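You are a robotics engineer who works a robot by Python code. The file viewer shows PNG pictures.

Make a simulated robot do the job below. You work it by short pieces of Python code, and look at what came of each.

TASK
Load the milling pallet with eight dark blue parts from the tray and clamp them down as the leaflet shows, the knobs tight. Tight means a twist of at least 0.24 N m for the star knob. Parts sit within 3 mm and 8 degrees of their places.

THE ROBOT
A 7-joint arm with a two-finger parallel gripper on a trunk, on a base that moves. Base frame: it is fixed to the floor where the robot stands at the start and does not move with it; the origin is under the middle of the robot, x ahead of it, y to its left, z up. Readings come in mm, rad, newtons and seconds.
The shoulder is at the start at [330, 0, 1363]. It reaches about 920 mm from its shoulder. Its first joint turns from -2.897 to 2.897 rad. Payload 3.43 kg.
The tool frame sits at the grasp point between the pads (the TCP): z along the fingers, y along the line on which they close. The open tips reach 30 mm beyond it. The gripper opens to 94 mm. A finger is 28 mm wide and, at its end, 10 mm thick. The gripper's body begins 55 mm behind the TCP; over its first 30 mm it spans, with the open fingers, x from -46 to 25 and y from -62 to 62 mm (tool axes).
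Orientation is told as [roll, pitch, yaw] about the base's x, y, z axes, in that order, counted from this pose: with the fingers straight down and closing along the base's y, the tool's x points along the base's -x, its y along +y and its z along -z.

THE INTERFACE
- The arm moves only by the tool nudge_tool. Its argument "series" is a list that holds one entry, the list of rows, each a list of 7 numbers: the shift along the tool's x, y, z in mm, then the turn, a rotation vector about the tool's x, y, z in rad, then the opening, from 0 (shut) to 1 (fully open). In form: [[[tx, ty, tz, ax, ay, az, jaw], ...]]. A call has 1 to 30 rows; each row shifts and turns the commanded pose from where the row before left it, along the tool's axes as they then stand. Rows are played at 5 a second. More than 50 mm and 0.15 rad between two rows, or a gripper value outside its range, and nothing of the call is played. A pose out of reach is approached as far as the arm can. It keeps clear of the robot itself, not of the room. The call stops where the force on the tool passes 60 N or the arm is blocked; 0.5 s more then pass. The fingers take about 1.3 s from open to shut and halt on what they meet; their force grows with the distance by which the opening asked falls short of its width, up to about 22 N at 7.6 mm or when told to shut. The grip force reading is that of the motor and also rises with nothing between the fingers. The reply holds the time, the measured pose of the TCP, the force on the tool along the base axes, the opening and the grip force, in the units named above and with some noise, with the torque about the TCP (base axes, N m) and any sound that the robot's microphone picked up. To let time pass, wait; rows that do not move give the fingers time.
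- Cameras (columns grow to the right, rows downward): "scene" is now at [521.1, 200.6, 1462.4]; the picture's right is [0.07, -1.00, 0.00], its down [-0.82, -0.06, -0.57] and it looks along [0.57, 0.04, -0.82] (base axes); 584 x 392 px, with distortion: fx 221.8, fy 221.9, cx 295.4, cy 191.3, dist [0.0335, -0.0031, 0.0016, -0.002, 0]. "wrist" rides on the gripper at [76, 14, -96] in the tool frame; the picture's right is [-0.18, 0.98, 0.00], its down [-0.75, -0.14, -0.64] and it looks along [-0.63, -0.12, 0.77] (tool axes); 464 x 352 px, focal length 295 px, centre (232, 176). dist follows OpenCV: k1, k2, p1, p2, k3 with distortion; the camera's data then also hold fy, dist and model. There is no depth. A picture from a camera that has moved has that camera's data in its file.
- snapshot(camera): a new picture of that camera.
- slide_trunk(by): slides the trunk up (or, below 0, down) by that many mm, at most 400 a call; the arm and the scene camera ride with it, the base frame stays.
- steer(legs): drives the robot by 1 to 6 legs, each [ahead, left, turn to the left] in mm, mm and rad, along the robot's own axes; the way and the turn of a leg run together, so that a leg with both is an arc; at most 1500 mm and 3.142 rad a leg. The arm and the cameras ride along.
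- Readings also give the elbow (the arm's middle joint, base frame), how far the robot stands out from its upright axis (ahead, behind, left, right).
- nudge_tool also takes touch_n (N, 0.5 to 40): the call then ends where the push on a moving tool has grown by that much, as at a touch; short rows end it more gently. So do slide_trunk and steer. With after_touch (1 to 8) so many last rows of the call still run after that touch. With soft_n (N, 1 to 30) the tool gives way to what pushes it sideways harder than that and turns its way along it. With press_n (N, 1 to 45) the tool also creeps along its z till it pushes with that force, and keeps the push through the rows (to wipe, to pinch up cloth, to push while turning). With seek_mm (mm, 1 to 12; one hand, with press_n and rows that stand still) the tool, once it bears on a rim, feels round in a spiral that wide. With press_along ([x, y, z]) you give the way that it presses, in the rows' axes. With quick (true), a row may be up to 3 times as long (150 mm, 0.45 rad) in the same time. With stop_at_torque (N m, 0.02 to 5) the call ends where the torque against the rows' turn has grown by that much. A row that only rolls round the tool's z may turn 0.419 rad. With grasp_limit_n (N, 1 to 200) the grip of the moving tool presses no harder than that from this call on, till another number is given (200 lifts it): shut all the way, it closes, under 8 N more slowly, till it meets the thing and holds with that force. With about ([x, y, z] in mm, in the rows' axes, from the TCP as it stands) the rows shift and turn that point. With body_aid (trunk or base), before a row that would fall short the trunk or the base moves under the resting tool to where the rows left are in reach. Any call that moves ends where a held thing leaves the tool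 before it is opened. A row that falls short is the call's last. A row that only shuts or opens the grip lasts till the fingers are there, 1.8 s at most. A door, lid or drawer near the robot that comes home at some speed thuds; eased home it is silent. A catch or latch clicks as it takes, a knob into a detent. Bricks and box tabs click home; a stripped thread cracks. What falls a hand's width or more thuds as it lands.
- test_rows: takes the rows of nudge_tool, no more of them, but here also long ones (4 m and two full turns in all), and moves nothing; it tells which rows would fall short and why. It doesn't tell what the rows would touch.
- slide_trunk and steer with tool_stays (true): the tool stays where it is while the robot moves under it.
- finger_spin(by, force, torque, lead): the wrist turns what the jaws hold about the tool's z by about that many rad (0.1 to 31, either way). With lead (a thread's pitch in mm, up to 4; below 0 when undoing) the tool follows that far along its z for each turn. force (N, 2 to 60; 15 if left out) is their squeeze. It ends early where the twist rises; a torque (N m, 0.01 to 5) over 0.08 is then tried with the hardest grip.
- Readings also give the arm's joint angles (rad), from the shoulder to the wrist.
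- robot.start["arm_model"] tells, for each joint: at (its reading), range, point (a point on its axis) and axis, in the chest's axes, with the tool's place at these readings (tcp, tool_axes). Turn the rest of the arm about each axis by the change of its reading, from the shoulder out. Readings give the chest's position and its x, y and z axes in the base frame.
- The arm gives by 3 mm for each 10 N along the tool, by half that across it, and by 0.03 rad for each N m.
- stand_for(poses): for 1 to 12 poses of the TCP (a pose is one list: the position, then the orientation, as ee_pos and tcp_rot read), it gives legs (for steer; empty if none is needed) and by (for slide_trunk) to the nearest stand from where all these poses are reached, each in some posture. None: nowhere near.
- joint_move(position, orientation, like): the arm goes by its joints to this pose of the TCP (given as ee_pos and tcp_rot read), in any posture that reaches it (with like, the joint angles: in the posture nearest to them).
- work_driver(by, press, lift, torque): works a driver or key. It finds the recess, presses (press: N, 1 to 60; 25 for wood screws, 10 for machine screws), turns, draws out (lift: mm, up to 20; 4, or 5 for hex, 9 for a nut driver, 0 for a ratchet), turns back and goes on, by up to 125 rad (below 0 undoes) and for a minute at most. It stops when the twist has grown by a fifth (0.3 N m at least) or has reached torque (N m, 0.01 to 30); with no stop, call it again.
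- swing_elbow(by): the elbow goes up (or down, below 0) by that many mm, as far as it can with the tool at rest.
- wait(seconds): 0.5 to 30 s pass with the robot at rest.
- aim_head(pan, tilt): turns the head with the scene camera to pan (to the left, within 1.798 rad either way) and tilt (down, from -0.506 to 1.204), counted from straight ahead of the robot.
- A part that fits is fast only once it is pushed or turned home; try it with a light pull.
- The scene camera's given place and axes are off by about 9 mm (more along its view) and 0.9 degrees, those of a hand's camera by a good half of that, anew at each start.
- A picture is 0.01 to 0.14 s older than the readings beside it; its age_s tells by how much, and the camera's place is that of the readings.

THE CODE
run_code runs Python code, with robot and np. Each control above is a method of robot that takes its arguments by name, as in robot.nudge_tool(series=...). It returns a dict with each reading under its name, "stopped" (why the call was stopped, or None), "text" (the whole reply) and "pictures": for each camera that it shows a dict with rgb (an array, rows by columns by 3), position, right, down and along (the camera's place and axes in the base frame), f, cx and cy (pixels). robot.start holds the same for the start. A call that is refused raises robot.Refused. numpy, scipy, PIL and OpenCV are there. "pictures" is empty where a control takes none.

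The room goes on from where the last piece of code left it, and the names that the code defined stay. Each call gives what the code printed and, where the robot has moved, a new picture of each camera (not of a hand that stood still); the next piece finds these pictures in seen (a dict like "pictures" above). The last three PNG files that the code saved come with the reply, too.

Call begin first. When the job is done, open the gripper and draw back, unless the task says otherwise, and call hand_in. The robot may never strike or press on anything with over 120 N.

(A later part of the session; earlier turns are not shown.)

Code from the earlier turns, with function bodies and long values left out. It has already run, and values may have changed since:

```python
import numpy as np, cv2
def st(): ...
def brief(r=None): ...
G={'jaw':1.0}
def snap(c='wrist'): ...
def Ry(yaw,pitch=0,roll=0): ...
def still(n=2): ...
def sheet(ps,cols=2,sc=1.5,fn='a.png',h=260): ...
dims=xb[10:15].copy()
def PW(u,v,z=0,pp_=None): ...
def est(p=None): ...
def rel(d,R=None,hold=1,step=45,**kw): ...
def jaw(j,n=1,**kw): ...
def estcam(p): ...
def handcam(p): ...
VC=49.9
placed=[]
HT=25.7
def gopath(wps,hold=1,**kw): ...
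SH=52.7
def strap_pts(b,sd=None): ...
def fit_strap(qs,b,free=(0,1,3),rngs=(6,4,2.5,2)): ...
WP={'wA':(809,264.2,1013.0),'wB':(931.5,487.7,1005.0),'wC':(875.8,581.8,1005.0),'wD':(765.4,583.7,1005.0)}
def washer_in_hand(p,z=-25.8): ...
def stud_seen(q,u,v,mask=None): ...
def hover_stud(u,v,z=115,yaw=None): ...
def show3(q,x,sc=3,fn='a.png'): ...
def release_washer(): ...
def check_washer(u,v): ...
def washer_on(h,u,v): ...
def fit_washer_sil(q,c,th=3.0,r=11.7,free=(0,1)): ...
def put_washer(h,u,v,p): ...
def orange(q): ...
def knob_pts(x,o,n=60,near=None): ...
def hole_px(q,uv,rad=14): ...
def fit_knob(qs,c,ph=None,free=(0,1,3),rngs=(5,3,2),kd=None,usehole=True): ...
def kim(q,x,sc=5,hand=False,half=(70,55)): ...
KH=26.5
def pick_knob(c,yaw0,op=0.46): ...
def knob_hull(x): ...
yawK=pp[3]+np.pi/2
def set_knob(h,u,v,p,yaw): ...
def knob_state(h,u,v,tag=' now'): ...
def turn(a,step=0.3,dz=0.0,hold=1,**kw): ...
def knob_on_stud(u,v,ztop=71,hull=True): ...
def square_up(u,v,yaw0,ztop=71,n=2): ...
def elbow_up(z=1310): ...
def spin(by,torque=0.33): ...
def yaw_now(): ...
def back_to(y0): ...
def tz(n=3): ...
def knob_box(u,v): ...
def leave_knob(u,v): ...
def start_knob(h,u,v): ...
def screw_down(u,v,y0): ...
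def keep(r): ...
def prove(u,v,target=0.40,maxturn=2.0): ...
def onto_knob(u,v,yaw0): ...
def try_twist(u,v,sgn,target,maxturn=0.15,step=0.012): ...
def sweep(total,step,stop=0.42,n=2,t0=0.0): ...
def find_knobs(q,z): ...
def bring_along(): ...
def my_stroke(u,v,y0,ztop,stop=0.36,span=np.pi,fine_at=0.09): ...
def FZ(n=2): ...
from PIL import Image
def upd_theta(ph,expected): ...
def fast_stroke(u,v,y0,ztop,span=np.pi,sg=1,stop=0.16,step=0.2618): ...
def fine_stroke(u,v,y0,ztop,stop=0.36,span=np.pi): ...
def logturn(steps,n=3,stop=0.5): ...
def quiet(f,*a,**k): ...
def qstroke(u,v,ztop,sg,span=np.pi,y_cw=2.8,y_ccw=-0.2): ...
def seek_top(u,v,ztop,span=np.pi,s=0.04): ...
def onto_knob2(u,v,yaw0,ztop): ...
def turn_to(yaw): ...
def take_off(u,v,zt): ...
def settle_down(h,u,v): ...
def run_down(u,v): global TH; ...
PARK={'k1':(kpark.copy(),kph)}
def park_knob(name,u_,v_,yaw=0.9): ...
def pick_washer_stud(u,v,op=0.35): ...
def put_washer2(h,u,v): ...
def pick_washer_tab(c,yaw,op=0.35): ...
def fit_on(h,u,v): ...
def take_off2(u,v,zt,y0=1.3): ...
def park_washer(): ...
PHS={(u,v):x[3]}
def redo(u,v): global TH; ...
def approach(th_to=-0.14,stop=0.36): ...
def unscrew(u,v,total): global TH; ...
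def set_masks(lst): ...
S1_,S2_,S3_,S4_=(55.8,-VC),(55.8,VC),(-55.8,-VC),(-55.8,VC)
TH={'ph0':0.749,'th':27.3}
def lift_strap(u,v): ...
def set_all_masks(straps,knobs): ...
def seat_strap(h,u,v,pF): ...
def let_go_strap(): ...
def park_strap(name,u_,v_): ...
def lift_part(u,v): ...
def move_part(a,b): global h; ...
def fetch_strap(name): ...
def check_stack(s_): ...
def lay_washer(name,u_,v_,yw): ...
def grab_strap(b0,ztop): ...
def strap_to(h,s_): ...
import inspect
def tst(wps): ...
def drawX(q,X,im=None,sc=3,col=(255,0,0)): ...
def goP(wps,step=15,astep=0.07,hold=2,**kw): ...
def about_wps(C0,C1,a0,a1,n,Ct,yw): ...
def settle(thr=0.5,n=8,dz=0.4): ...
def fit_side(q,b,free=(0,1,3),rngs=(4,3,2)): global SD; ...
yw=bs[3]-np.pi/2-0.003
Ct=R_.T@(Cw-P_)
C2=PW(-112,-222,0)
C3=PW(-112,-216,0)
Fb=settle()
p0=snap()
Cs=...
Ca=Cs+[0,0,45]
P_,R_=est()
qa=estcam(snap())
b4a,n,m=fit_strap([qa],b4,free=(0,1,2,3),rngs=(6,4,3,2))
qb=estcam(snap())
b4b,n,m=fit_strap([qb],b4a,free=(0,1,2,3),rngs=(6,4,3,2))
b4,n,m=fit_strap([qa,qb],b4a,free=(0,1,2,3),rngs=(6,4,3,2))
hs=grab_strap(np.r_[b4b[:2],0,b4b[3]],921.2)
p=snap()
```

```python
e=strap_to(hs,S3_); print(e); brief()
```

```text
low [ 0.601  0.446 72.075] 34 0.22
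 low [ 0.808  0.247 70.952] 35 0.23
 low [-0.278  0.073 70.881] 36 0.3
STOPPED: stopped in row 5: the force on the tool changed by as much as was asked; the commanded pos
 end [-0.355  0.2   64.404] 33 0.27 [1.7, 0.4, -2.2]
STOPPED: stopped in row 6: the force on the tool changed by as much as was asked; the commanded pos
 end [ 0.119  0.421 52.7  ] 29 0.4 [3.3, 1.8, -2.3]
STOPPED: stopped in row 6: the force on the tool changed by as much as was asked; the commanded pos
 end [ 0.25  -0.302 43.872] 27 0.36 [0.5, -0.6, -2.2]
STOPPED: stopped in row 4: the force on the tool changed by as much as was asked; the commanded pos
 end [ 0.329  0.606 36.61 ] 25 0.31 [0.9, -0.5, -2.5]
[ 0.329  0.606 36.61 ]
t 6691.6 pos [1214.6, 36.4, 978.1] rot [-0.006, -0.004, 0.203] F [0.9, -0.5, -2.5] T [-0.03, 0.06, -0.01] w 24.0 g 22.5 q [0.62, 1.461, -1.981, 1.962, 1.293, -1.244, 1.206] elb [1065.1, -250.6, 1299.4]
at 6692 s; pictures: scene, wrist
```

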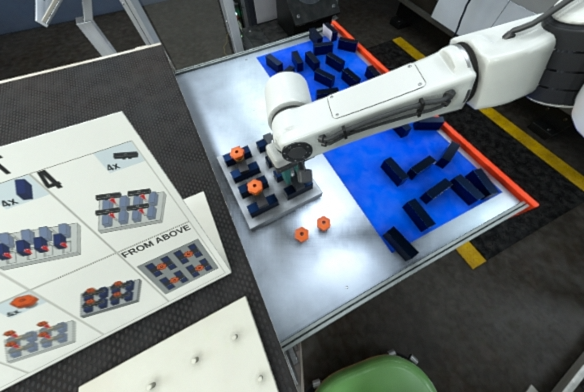

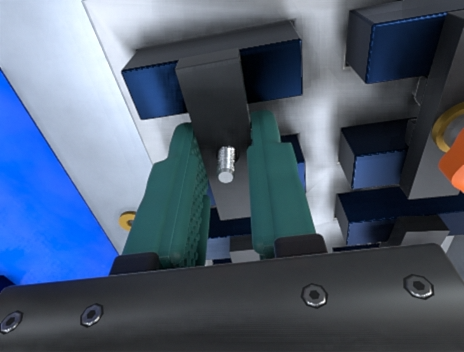

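```python
let_go_strap(); set_all_masks([S1_,S2_,S3_,S4_],[S2_,S4_])
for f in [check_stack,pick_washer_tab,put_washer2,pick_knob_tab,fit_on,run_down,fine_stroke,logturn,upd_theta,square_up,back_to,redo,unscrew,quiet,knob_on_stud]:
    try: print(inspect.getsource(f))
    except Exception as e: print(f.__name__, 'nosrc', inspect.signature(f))
print(WP,PARK)
```

```text
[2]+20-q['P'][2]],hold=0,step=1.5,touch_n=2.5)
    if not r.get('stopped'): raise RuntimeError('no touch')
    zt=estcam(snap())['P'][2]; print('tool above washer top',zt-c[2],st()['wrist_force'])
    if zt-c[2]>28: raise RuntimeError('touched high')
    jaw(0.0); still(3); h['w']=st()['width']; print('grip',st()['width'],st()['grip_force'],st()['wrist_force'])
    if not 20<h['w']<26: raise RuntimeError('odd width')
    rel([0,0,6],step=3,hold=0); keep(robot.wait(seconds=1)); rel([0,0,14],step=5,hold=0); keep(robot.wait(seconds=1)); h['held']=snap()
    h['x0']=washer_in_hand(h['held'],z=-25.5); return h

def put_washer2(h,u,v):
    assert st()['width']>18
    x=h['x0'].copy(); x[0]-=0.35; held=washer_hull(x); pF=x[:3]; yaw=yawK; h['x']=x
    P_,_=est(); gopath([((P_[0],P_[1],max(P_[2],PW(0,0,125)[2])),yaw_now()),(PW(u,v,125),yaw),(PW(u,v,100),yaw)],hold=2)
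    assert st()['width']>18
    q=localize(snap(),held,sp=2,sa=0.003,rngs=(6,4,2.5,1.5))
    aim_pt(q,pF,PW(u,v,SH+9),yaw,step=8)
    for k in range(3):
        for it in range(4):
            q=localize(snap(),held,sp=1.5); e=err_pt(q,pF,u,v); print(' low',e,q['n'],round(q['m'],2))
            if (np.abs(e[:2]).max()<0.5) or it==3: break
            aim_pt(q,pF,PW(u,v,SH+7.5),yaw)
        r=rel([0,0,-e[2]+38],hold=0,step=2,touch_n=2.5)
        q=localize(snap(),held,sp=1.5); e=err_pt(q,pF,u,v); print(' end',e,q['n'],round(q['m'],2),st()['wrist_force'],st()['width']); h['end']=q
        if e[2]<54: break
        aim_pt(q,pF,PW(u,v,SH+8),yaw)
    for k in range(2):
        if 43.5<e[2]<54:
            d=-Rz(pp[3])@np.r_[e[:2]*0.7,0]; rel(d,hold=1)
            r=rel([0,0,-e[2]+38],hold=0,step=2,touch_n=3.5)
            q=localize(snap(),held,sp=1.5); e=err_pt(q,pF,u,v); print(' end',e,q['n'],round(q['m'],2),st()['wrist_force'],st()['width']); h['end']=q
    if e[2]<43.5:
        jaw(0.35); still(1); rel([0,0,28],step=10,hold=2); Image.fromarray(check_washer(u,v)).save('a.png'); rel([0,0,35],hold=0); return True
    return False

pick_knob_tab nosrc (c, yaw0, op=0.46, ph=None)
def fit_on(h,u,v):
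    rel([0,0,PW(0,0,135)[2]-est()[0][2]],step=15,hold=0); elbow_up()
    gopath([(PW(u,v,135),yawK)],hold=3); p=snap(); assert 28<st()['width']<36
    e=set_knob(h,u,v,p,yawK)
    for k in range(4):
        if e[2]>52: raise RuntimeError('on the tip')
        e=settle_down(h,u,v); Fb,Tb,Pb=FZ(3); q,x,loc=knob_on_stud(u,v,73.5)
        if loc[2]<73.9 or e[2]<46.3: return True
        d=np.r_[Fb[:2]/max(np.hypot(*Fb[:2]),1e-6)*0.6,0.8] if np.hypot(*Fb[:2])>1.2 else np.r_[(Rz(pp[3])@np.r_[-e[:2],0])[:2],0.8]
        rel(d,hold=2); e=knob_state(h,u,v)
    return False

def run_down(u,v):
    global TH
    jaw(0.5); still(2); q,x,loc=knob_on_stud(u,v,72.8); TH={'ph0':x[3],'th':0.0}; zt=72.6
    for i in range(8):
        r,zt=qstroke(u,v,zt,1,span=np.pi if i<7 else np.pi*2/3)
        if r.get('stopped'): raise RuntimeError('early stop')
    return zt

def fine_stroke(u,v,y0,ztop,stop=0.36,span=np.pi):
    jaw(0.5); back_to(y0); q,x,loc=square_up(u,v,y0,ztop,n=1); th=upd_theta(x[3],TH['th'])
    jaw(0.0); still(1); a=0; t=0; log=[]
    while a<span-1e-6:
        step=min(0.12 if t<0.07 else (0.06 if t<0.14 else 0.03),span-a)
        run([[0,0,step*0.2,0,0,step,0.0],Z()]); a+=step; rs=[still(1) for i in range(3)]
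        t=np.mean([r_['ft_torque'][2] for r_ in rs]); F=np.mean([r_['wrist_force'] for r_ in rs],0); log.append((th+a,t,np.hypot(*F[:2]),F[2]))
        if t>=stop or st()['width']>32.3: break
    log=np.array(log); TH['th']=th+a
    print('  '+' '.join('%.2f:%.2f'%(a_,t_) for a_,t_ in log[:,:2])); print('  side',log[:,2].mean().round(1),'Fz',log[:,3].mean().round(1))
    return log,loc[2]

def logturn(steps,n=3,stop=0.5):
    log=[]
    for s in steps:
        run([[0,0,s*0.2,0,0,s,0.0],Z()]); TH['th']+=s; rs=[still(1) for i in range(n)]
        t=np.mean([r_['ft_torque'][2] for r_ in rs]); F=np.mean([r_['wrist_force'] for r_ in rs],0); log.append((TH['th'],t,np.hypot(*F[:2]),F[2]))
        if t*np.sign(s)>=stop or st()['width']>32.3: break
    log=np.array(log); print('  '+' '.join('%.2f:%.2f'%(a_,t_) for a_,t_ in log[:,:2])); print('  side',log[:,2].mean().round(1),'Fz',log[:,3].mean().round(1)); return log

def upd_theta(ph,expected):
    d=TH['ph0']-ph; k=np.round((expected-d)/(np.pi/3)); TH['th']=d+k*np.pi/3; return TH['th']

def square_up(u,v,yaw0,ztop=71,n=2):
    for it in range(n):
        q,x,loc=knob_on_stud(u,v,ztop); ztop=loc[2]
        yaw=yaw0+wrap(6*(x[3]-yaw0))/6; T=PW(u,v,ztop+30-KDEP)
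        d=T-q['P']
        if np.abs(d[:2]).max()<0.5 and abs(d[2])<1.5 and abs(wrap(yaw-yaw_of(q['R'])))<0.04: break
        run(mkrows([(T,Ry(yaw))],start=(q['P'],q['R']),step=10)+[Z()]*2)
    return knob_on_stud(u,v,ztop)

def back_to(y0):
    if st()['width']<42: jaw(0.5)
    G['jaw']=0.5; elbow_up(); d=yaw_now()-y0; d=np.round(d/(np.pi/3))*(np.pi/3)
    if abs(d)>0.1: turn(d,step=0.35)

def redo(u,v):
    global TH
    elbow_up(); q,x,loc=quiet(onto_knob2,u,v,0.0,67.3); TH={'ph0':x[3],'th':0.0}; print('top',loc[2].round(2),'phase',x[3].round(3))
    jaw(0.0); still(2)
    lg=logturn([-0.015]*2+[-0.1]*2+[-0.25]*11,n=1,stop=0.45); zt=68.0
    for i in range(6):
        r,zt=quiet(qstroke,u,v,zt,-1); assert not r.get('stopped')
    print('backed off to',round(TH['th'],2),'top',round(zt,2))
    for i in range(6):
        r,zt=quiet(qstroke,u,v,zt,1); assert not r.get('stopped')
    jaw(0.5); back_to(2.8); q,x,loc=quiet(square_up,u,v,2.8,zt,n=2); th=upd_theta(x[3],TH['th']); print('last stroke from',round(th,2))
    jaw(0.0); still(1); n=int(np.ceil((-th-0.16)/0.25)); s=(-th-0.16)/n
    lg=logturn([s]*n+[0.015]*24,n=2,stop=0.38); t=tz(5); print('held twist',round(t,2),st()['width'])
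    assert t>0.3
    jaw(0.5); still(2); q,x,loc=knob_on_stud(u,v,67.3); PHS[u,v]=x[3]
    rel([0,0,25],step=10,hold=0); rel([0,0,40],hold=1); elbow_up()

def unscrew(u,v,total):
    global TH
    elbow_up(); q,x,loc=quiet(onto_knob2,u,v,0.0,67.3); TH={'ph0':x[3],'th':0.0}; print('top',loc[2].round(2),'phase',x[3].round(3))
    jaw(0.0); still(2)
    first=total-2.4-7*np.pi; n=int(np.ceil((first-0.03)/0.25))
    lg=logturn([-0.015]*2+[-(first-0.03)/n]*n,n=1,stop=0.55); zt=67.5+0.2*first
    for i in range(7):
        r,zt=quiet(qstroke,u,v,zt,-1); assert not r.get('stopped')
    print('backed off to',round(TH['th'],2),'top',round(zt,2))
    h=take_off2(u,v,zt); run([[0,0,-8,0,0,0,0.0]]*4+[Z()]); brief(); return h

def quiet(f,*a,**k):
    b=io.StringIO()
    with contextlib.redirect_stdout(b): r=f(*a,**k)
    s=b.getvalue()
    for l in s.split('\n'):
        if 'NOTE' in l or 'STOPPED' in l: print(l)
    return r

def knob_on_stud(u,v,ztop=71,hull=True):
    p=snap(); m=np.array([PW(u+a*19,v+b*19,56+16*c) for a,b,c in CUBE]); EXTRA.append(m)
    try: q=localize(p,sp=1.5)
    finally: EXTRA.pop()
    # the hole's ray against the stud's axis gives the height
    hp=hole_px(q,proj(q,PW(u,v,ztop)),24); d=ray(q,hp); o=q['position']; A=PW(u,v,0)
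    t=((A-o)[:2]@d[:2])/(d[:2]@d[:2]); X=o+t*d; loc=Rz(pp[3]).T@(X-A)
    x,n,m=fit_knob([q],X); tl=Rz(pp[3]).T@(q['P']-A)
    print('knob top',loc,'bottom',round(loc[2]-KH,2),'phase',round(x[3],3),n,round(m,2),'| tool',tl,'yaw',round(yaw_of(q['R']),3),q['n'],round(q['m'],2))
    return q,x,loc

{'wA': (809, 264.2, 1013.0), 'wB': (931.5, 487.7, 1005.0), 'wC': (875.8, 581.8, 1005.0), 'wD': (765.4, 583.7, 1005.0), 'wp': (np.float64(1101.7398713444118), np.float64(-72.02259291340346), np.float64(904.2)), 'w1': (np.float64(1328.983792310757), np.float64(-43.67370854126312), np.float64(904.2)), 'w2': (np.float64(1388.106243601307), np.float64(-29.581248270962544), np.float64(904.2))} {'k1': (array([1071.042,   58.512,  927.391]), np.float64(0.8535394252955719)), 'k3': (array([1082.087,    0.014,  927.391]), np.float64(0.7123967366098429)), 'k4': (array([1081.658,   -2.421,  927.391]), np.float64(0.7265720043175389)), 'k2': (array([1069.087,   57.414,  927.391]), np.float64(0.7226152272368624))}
at 6701 s; pictures: scene, wrist
```

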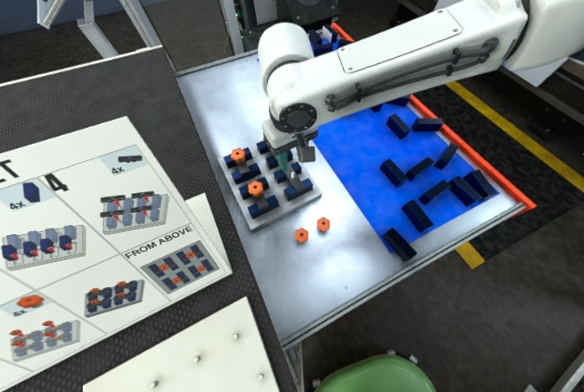

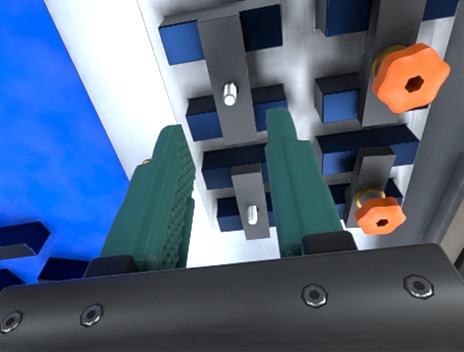

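```python
hw=pick_washer_tab(WP['w1'],yawK); rel([0,0,100],step=15,hold=0); elbow_up(); ok=put_washer2(hw,*S3_); print(ok); brief()
```

```text
hover [1328.806  -42.782  904.2     11.9      0.   ] 34 0.44
second [1327.702  -41.9    904.2     11.9      0.   ] [0.236 1.298] 34 0.41
STOPPED: stopped in row 10: the force on the tool changed by as much as was asked; the commanded po
tool above washer top 25.65898756047386 [-1.2, 0.1, 1.0]
grip 20.4 21.5 [0.6, 0.1, 1.1]
washer [ -0.731  -0.143 -25.5  ] 9 0.14 hole [ -0.604  -0.009 -25.5     4.545] 32 0.1
 low [-0.06   0.042 61.459] 55 0.33
STOPPED: stopped in row 6: the force on the tool changed by as much as was asked; the commanded pos
 end [ 0.247  0.475 54.125] 50 0.3 [0.1, -1.3, 0.1] 20.4
 low [-0.409  0.921 60.842] 49 0.33
 low [ 0.257 -0.637 60.166] 51 0.26
 low [ 0.492 -0.584 60.973] 52 0.34
 low [ 0.226  0.683 59.385] 55 0.27
STOPPED: stopped in row 5: the force on the tool changed by as much as was asked; the commanded pos
 end [ 0.536  0.546 54.54 ] 52 0.33 [-0.7, 0.7, 0.5] 20.4
 low [-0.51  -0.106 60.387] 53 0.23
 low [ 0.086 -0.313 59.295] 54 0.28
STOPPED: stopped in row 5: the force on the tool changed by as much as was asked; the commanded pos
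 end [-0.479  0.406 53.578] 50 0.29 [0.7, -0.2, -1.1] 20.4
 end [-0.122  0.303 40.936] 53 0.32 [0.8, -0.8, 0.7] 20.4
washer on pallet [ 0.339  2.582 38.451] 31 0.12
True
t 6734.1 pos [1214.3, 37.6, 1051.6] rot [-0.001, 0.006, 1.772] F [-0.1, 0.2, 1.1] T [-0.01, 0.02, 0.01] w 32.5 g 0.0 q [0.648, 1.517, -1.871, 2.03, 1.381, -1.332, -0.363] elb [1060.9, -259.1, 1342.8]
at 6734 s; pictures: scene, wrist, a.png
```

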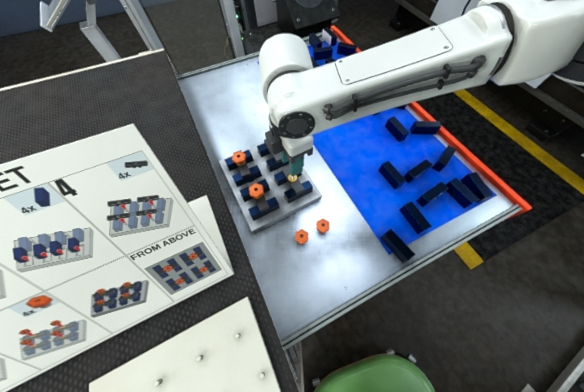

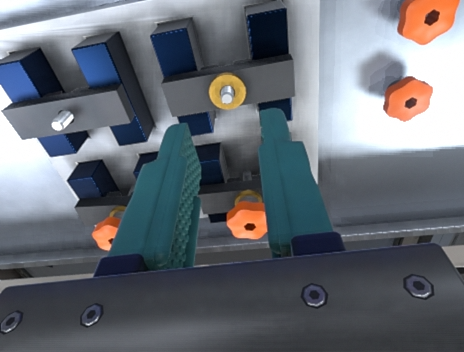

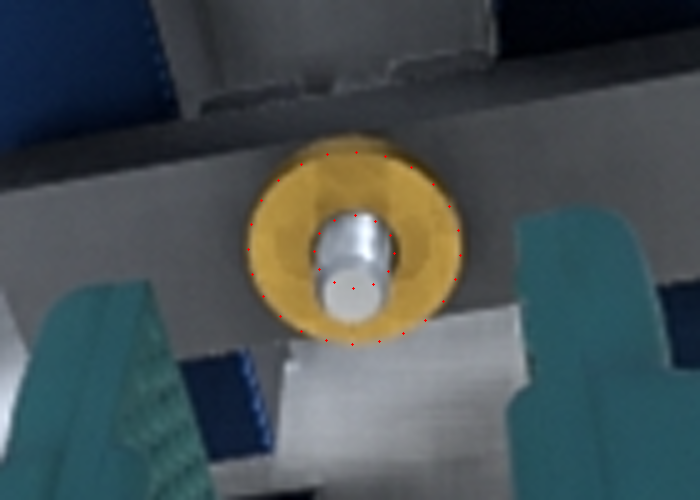

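```python
elbow_up(); hw=pick_washer_tab(WP['w2'],yawK); rel([0,0,100],step=15,hold=0); elbow_up(); ok=put_washer2(hw,*S1_); print(ok); brief()
```

```text
hover [1387.161  -30.273  904.2     11.9      0.   ] 33 0.47
second [1388.202  -30.07   904.2     11.9      0.   ] [ 1.528 -0.564] 34 0.55
STOPPED: stopped in row 12: the force on the tool changed by as much as was asked; the commanded po
tool above washer top 25.84539180325487 [0.7, 0.3, 1.3]
grip 21.7 22.4 [-0.8, 0.1, 1.2]
washer [ -2.241  -0.999 -25.5  ] 14 0.51 hole [ -2.031   0.08  -25.5     4.54 ] 32 0.12
 low [ 0.517  0.604 61.248] 43 0.26
 low [ 0.181 -0.36  60.857] 41 0.29
STOPPED: stopped in row 12: the force on the tool changed by as much as was asked; the commanded po
 end [ 0.741 -0.354 41.43 ] 37 0.25 [0.4, -0.2, 1.0] 21.7
washer on pallet [-0.117  2.143 38.39 ] 31 0.11
True
t 6759.0 pos [1325.0, 59.9, 1054.2] rot [0.005, -0.003, 1.767] F [0.5, -0.8, 0.1] T [0.0, 0.0, -0.02] w 32.3 g 0.0 q [0.412, 1.543, -1.878, 1.536, 1.557, -1.264, -0.641] elb [1100.0, -179.8, 1360.4]
at 6759 s; pictures: scene, wrist, a.png
```

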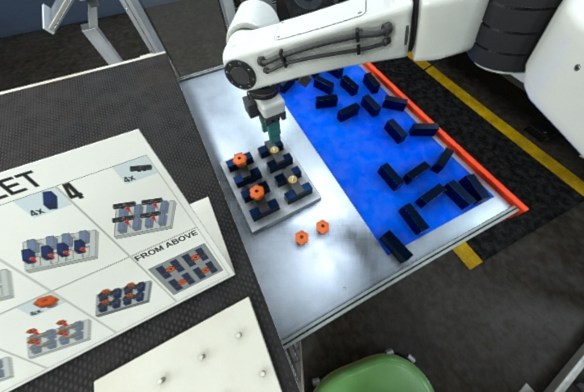

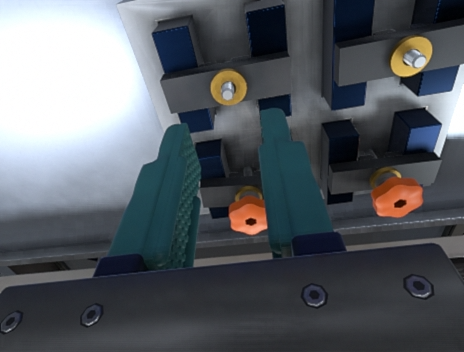

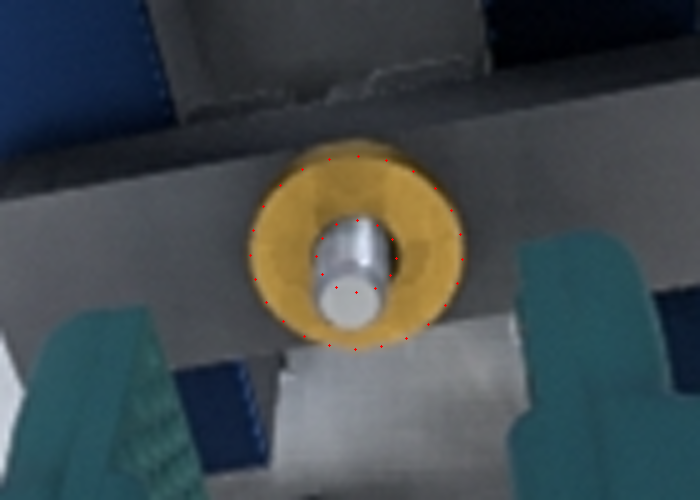

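```python
elbow_up(); h=pick_knob_tab(PARK['k4'][0],yawK,ph=PARK['k4'][1]); ok=fit_on(h,*S3_); print(ok); brief()
```

```text
hover [1082.573   -0.91   927.391    0.736] 62 0.46 yaw 1.7831788507909476
second [1081.933   -1.064  927.391    0.725] [-0.26  -0.259] -0.01 62 0.56
second [1081.873   -0.97   927.391    0.72 ] [ 0.073 -0.504] -0.015 62 0.47
second [1081.876   -0.921  927.391    0.719] [ 0.074 -0.454] -0.016 62 0.44
grip 30.5 22.2 [0.6, 0.1, 0.1] zt -15.617313063131633
t 6771.4 pos [1081.7, -2.7, 963.3] rot [-0.002, 0.003, 1.782] F [1.2, 0.1, -0.9] T [0.02, -0.01, -0.01] w 30.5 g 22.2 q [0.812, 1.415, -2.258, 2.307, 0.956, -1.204, -0.119] elb [1012.2, -306.6, 1307.7]
in hand [  0.462  -0.111 -15.617   0.011] 44 0.36
free z [  1.718  -0.381 -17.849   0.018] 45 0.18
 low [-0.914  0.651 58.021] 48 0.24 [ 0.485 -0.465 -0.119] [-0.004 -0.002  1.777]
 low [ 0.058 -0.042 56.006] 51 0.22 [ 0.741  0.687 -0.567] [-0.001  0.005  1.778]
STOPPED: stopped in row 10: the force on the tool changed by as much as was asked; the commanded po
 now [-0.053  0.679 44.903] 47 0.26 yaw 1.777 F [-0.7, -0.7, 1.3] T [0.01, 0.01, -0.03] w 30.5 q7 -0.374
1 [-4.   0.1  3.9] [-0.01 -0.03 -0.03]
 now [-0.091  0.627 44.877] 46 0.24 yaw 1.778 F [-4.0, 0.1, 3.9] T [-0.01, -0.03, -0.03] w 30.5 q7 -0.375
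knob top [-0.313  0.062 72.328] bottom 45.83 phase 0.763 43 0.3 | tool [-0.2    0.232 87.286] yaw 1.778 45 0.26
True
t 6782.8 pos [1215.3, 36.9, 1013.1] rot [0.001, 0.003, 1.775] F [-3.3, -0.1, 4.3] T [0.0, -0.02, 0.0] w 30.5 g 21.9 q [0.616, 1.466, -1.979, 1.955, 1.309, -1.243, -0.375] elb [1065.0, -244.4, 1336.5]
at 6783 s; pictures: scene, wrist
```

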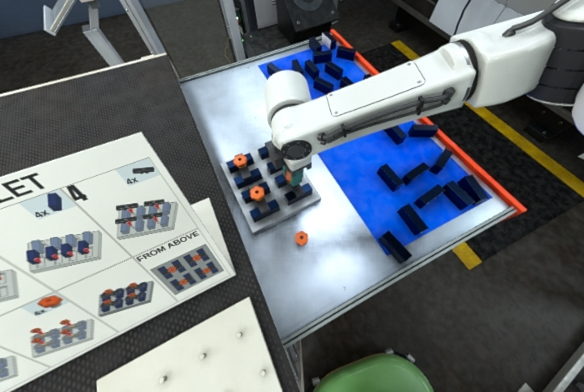

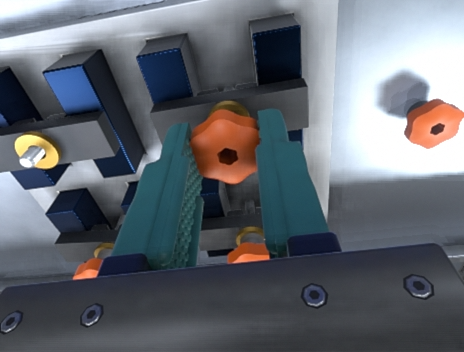

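```python
u,v=S3_; zt=quiet(run_down,u,v); print(zt,TH)
lg,zt=fine_stroke(u,v,2.8,zt,stop=0.36,span=1.4); print(TH,yaw_now())
```

```text
68.1010721850388 {'ph0': np.float64(0.7604444198081899), 'th': np.float64(23.885886532426312)}
knob top [-0.177 -0.361 68.173] bottom 41.67 phase 1.024 63 0.34 | tool [ 0.103  0.014 85.172] yaw 3.084 23 0.18
knob top [-0.178 -0.363 68.159] bottom 41.66 phase 1.024 63 0.36 | tool [ 0.101  0.012 85.164] yaw 3.084 23 0.19
  23.94:0.05 24.06:0.05 24.18:0.07 24.24:0.05 24.36:0.09 24.42:0.07 24.54:0.09 24.60:0.08 24.66:0.13 24.72:0.17 24.75:0.18 24.78:0.19 24.81:0.22 24.84:0.24 24.87:0.25 24.90:0.28 24.93:0.35 24.96:0.33 24.99:0.36
  side 2.8 Fz 0.7
{'ph0': np.float64(0.7604444198081899), 'th': np.float64(24.9916386638625)} 1.9190000000000003
at 6887 s; pictures: scene, wrist
```

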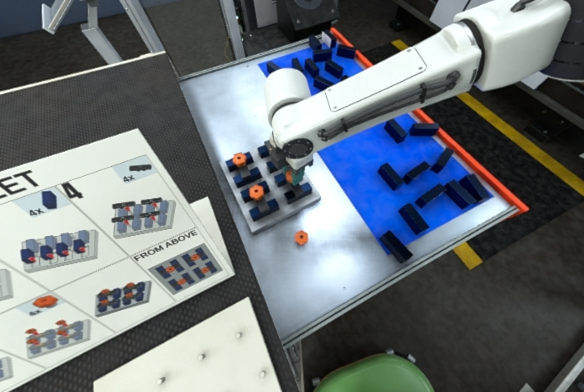

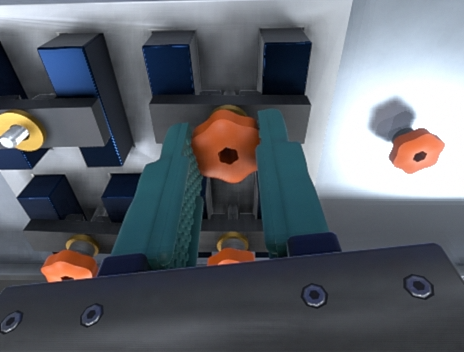

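```python
lg=logturn([0.015]*8,n=3,stop=0.40); t=tz(5); print('held',t,st()['width'])
jaw(0.5); still(2); q,x,loc=knob_on_stud(u,v,67.8); PHS[u,v]=x[3]; print(upd_theta(x[3],TH['th']))
rel([0,0,25],step=10,hold=0); rel([0,0,40],hold=1); elbow_up(); set_all_masks([S1_,S2_,S3_,S4_],[S2_,S3_,S4_])
```

```text
25.01:0.36 25.02:0.38 25.04:0.36 25.05:0.37 25.07:0.39 25.08:0.43
  side 2.6 Fz 1.0
held 0.38199999999999995 30.4
knob top [-0.209  0.031 67.468] bottom 40.97 phase 0.811 63 0.2 | tool [ 0.682  0.206 83.683] yaw 1.816 32 0.25
25.081730594770214
at 6900 s; pictures: scene, wrist
```

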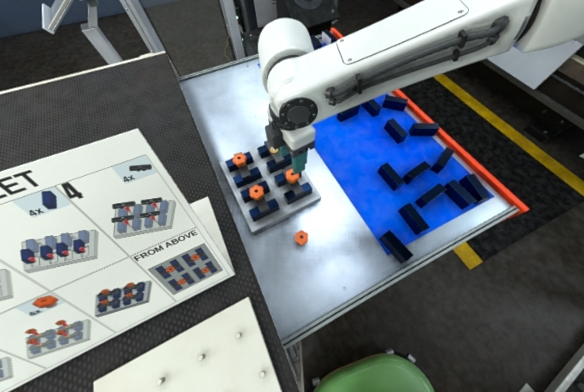

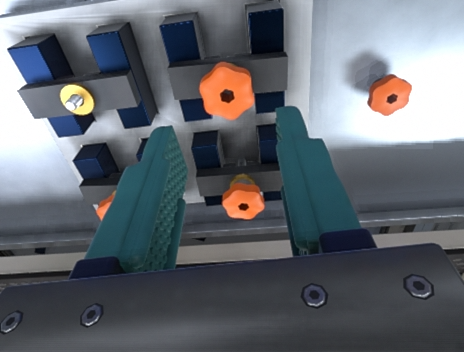

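```python
elbow_up(); h=pick_knob_tab(PARK['k1'][0],yawK,ph=0.78); ok=fit_on(h,*S1_); print(ok); brief()
```

```text
hover [1071.35    59.452  927.391    0.732] 62 0.56 yaw 1.7790120115936487
second [1070.822   59.469  927.391    0.738] [-0.09   0.654] 0.003 62 0.67
second [1071.207   59.174  927.391    0.72 ] [-0.129  1.25 ] -0.014 57 0.44
second [1071.762   60.23   927.391    0.724] [0.332 0.287] -0.011 62 0.47
grip 30.5 21.7 [0.5, 0.7, -0.4] zt -15.62000107172787
t 6911.5 pos [1071.3, 58.5, 964.4] rot [0.002, 0.002, 1.782] F [-0.4, -0.1, -0.1] T [0.0, 0.02, 0.01] w 30.5 g 21.8 q [0.644, 1.412, -2.218, 2.313, 0.991, -1.232, 0.037] elb [1050.5, -256.1, 1299.4]
in hand [  0.37    0.024 -15.62    0.003] 45 0.36
free z [  1.909  -0.372 -18.367   1.043] 45 0.18
 low [ 0.779  0.68  55.641] 33 0.13 [ 0.572  0.515 -0.287] [ 0.001 -0.005  1.774]
 low [-0.487  0.202 56.045] 36 0.25 [0.367 1.25  0.265] [ 0.001 -0.005  1.774]
 low [ 0.229 -0.045 55.998] 34 0.26 [-0.251  0.908  0.499] [-0.001  0.006  1.773]
STOPPED: stopped in row 9: the force on the tool changed by as much as was asked; the commanded pos
 now [ 0.1    0.19  45.559] 34 0.23 yaw 1.773 F [-0.7, -1.7, 1.6] T [0.02, 0.07, -0.02] w 30.5 q7 -0.648
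2 [-1.6 -0.5  3.1] [-0.04  0.08  0.03]
 now [ 0.057  0.208 45.516] 33 0.18 yaw 1.773 F [-1.6, -0.5, 3.1] T [-0.04, 0.08, 0.03] w 30.5 q7 -0.648
knob top [-0.042  0.009 72.538] bottom 46.04 phase 0.737 44 0.21 | tool [-0.03   0.11  87.951] yaw 1.773 32 0.18
True
t 6925.3 pos [1324.9, 59.3, 1011.7] rot [0.0, 0.006, 1.771] F [-1.3, -0.1, 4.2] T [-0.02, 0.07, -0.02] w 30.5 g 21.7 q [0.401, 1.496, -1.89, 1.51, 1.508, -1.253, -0.648] elb [1098.9, -178.4, 1325.7]
at 6925 s; pictures: scene, wrist
```

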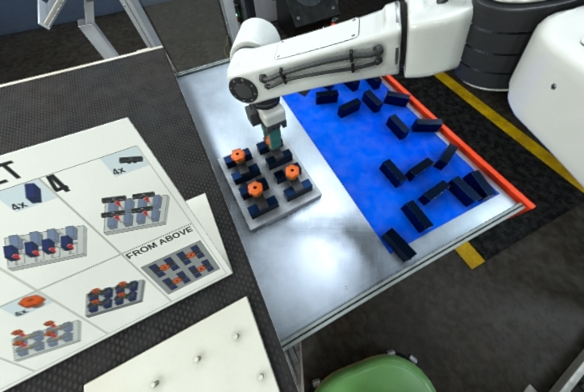

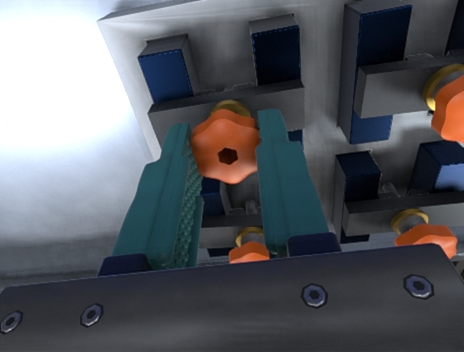

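```python
u,v=S1_; zt=quiet(run_down,u,v); print(zt,TH)
lg,zt=fine_stroke(u,v,2.8,zt,stop=0.36,span=1.4); print(TH,yaw_now())
```

```text
67.5930593564099 {'ph0': np.float64(0.7450245304118396), 'th': np.float64(24.08173003352254)}
knob top [-0.092 -0.109 67.699] bottom 41.2 phase 0.761 62 0.32 | tool [ 1.612 -0.665 83.349] yaw 2.841 56 0.24
knob top [-0.122 -0.15  67.646] bottom 41.15 phase 0.759 61 0.3 | tool [-0.326  0.777 83.643] yaw 2.854 60 0.29
  24.19:0.02 24.31:0.05 24.43:0.07 24.55:0.06 24.67:0.08 24.73:0.10 24.79:0.08 24.85:0.06 24.97:0.07 25.03:0.04 25.15:0.11 25.21:0.10 25.27:0.09 25.33:0.09 25.39:0.10 25.45:0.11 25.47:0.11
  side 4.1 Fz -3.0
{'ph0': np.float64(0.7450245304118396), 'th': np.float64(25.47152898680064)} 1.45
at 7025 s; pictures: scene, wrist
```

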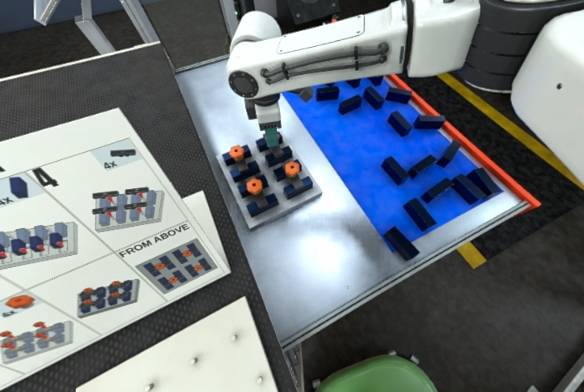

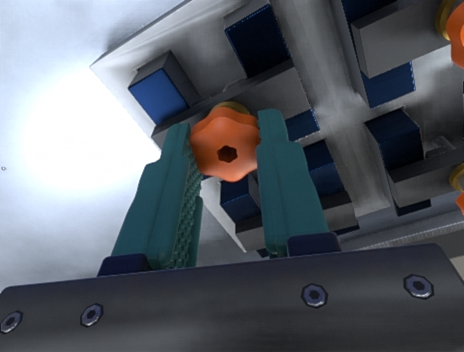

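```python
lg=logturn([0.15]*8+[0.05]*20,n=3,stop=0.28); print(TH,yaw_now()); brief()
```

```text
25.62:0.11 25.77:0.11 25.92:0.13 26.07:0.13 26.22:0.15 26.37:0.16 26.52:0.15 26.67:0.16 26.72:0.19 26.77:0.18 26.82:0.18 26.87:0.20 26.92:0.18 26.97:0.19 27.02:0.20 27.07:0.58
  side 4.9 Fz -3.5
{'ph0': np.float64(0.7450245304118396), 'th': np.float64(27.071528986800633)} -0.13300000000000003
t 7048.7 pos [1326.1, 57.4, 1007.5] rot [0.003, -0.004, -0.133] F [5.7, -0.7, -5.5] T [-0.01, -0.12, 0.53] w 30.8 g 22.3 q [0.426, 1.438, -1.819, 1.513, 1.445, -1.314, 1.246] elb [1089.8, -181.1, 1300.4]
at 7049 s; pictures: scene, wrist
```

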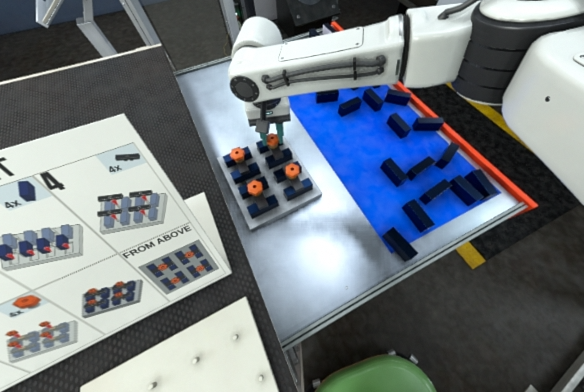

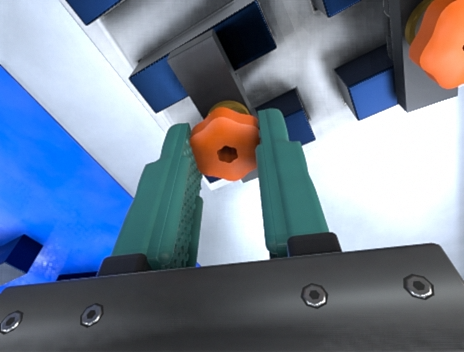

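```python
jaw(0.5); still(2); q,x,loc=knob_on_stud(u,v,67.3); PHS[u,v]=x[3]; print(upd_theta(x[3],TH['th']))
rel([0,0,25],step=10,hold=0); rel([0,0,40],hold=1); elbow_up(); set_all_masks([S1_,S2_,S3_,S4_],[S1_,S2_,S3_,S4_])
import types
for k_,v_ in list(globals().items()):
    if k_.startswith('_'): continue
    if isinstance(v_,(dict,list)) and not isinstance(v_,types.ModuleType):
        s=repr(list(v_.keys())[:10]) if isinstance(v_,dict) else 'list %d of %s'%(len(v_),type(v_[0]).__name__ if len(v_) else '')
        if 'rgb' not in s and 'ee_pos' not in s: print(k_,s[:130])
print(HT,VC,SH,KH,dims,placed)
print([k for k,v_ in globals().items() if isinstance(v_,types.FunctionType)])
```

```text
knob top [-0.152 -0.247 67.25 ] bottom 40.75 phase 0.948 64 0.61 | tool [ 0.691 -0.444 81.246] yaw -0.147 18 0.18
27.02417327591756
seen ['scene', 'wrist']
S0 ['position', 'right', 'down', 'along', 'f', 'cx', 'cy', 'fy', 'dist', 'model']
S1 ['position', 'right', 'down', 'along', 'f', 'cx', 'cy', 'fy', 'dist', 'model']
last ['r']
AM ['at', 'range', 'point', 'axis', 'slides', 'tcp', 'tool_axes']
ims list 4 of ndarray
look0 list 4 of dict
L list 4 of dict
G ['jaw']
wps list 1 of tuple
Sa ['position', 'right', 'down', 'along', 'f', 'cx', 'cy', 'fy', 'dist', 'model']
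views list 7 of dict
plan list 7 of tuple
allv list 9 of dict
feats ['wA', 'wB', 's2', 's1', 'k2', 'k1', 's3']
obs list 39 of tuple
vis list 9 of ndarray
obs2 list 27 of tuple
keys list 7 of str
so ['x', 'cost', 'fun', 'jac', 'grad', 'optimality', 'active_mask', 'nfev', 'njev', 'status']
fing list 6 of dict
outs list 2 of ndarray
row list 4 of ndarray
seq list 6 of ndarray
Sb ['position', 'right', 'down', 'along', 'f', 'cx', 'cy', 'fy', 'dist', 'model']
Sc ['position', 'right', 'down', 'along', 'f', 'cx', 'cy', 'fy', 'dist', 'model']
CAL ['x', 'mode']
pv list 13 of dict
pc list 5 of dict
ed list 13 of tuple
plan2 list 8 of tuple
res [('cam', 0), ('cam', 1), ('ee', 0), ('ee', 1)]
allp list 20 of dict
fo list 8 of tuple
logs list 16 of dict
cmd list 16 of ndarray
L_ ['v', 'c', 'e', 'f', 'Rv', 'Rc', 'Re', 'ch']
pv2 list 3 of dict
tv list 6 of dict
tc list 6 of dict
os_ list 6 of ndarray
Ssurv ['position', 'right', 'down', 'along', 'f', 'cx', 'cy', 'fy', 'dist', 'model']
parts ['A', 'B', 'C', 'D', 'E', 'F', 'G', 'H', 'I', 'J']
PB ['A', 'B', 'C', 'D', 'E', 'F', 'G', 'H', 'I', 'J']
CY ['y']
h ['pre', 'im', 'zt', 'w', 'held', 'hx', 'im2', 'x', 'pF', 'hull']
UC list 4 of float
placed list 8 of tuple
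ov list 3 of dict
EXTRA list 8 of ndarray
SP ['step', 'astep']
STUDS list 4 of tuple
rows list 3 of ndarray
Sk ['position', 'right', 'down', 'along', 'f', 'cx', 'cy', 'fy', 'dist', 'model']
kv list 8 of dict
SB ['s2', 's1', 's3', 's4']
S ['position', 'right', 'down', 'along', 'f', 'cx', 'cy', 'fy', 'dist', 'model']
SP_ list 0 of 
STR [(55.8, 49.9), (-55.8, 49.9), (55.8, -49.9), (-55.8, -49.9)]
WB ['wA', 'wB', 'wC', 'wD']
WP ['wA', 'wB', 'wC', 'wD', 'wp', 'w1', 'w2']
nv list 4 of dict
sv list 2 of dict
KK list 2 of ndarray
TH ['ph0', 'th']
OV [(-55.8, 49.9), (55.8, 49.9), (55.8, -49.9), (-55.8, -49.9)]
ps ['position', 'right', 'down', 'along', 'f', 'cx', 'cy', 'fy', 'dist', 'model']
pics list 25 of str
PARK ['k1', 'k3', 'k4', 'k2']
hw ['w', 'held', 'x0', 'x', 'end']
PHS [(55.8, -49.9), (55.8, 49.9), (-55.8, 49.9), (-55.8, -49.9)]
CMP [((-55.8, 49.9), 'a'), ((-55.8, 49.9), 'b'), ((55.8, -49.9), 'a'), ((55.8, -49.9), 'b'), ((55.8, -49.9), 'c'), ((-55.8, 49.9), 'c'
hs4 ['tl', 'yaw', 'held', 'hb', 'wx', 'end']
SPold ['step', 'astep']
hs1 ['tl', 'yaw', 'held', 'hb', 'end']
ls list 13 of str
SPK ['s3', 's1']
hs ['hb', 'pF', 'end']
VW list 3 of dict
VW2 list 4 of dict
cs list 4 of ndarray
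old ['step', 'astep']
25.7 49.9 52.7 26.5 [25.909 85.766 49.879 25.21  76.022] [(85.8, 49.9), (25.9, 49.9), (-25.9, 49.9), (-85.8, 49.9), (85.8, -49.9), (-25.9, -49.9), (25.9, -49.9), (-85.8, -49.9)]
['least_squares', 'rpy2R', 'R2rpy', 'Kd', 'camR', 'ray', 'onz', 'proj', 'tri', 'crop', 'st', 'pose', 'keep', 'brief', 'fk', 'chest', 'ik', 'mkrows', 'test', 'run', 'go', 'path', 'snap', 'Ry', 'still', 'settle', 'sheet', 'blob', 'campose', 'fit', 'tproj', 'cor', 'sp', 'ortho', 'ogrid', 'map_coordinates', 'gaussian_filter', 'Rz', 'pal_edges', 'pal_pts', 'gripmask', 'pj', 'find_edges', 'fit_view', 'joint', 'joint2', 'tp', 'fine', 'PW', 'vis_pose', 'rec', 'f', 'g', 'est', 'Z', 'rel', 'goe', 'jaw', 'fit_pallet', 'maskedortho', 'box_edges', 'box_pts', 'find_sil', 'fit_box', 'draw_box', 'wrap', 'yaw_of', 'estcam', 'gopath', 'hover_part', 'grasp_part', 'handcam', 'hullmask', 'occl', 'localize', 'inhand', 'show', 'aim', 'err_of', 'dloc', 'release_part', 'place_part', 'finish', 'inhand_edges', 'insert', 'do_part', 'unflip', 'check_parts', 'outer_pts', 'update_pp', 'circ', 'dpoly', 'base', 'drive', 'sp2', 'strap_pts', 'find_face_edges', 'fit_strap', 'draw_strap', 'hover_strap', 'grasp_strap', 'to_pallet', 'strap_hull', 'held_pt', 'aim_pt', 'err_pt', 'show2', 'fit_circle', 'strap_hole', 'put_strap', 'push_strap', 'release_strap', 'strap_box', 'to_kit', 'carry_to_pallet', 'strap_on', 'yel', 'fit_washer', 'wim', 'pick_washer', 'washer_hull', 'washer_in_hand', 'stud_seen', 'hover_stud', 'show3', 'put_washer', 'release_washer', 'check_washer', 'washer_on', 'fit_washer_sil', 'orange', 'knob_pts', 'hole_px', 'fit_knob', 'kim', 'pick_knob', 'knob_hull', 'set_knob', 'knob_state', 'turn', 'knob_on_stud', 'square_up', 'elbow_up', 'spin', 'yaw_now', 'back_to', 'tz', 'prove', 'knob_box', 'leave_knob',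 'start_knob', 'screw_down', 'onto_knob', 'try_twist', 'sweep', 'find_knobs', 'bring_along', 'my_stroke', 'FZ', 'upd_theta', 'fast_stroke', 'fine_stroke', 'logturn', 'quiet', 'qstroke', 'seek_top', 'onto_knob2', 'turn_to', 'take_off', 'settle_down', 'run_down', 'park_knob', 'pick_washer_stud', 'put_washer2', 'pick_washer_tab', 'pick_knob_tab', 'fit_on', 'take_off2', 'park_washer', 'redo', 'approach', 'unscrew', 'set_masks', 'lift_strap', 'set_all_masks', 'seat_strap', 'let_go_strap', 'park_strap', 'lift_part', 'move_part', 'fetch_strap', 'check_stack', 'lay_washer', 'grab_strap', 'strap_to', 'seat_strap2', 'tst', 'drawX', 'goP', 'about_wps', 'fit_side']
at 7053 s; pictures: scene, wrist
```

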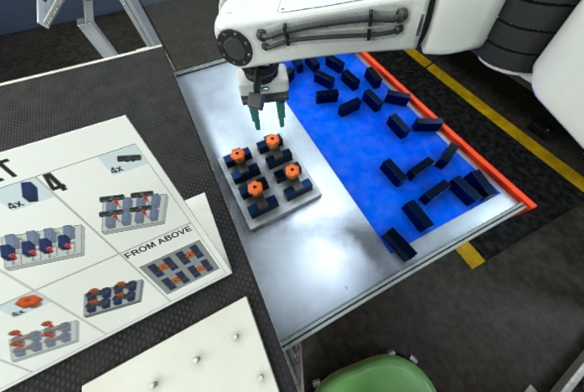

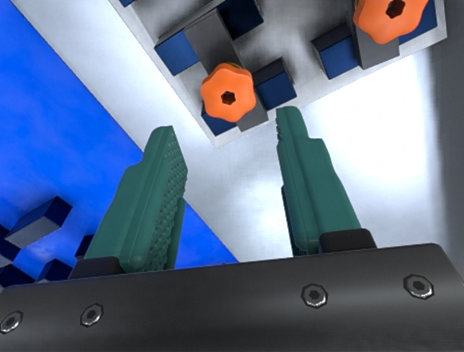

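```python
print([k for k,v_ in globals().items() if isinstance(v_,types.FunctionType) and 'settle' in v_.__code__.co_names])
G['jaw']=1.0; P_,_=est()
gopath([(np.r_[P_[:2],1060],yaw_now()),(PW(0,-165,136),yawK)],hold=1); elbow_up()
goP([(PW(0,-160,100),Ry(yawK,-0.7)),(PW(0,-155,45),Ry(yawK,-0.7))],step=15,astep=0.08); brief()
```

```text
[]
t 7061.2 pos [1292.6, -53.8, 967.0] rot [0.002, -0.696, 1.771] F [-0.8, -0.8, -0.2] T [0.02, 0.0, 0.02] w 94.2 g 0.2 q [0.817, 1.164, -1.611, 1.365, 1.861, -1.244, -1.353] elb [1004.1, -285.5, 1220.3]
at 7061 s; pictures: scene, wrist
```

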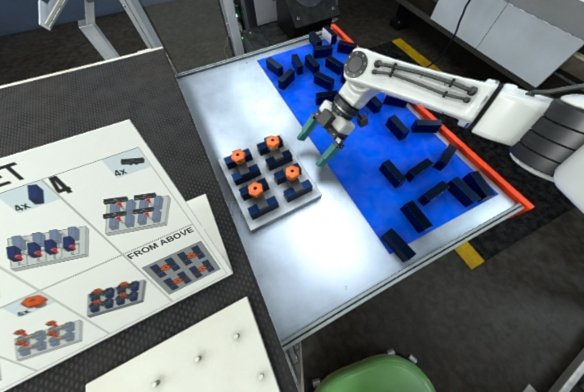

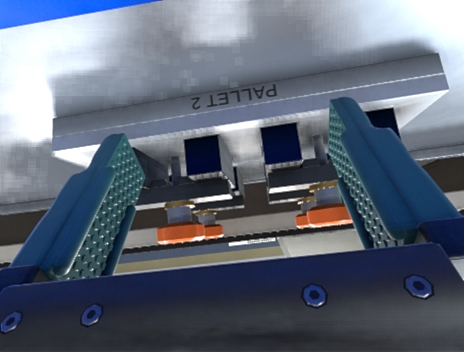

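```python
def multi(n=6):
    ps_=[snap() for i in range(n)]; p=dict(ps_[0]); p['rgb']=np.mean([a['rgb'].astype(float) for a in ps_],0).round().astype(np.uint8); p['f32']=np.mean([a['rgb'].astype(np.float32) for a in ps_],0); return p
GV={}
for u_ in(0,56,-56):
    r=goP([(PW(u_,-152,17),Ry(yawK,-0.7))],step=10,hold=3,touch_n=4); assert not r.get('stopped'); still(2); GV[u_]=multi()
ims=[cv2.resize(np.ascontiguousarray((255*(GV[u_]['rgb'][90:260,120:350]/255.)**0.7).astype(np.uint8)[::-1,::-1]),None,fx=5,fy=5,interpolation=cv2.INTER_CUBIC) for u_ in(-56,0,56)]
for i,n_ in enumerate('abc'): Image.fromarray(ims[i]).save(n_+'.png')
```

```text
at 7073 s; pictures: scene, wrist, a.png, b.png, c.png
```

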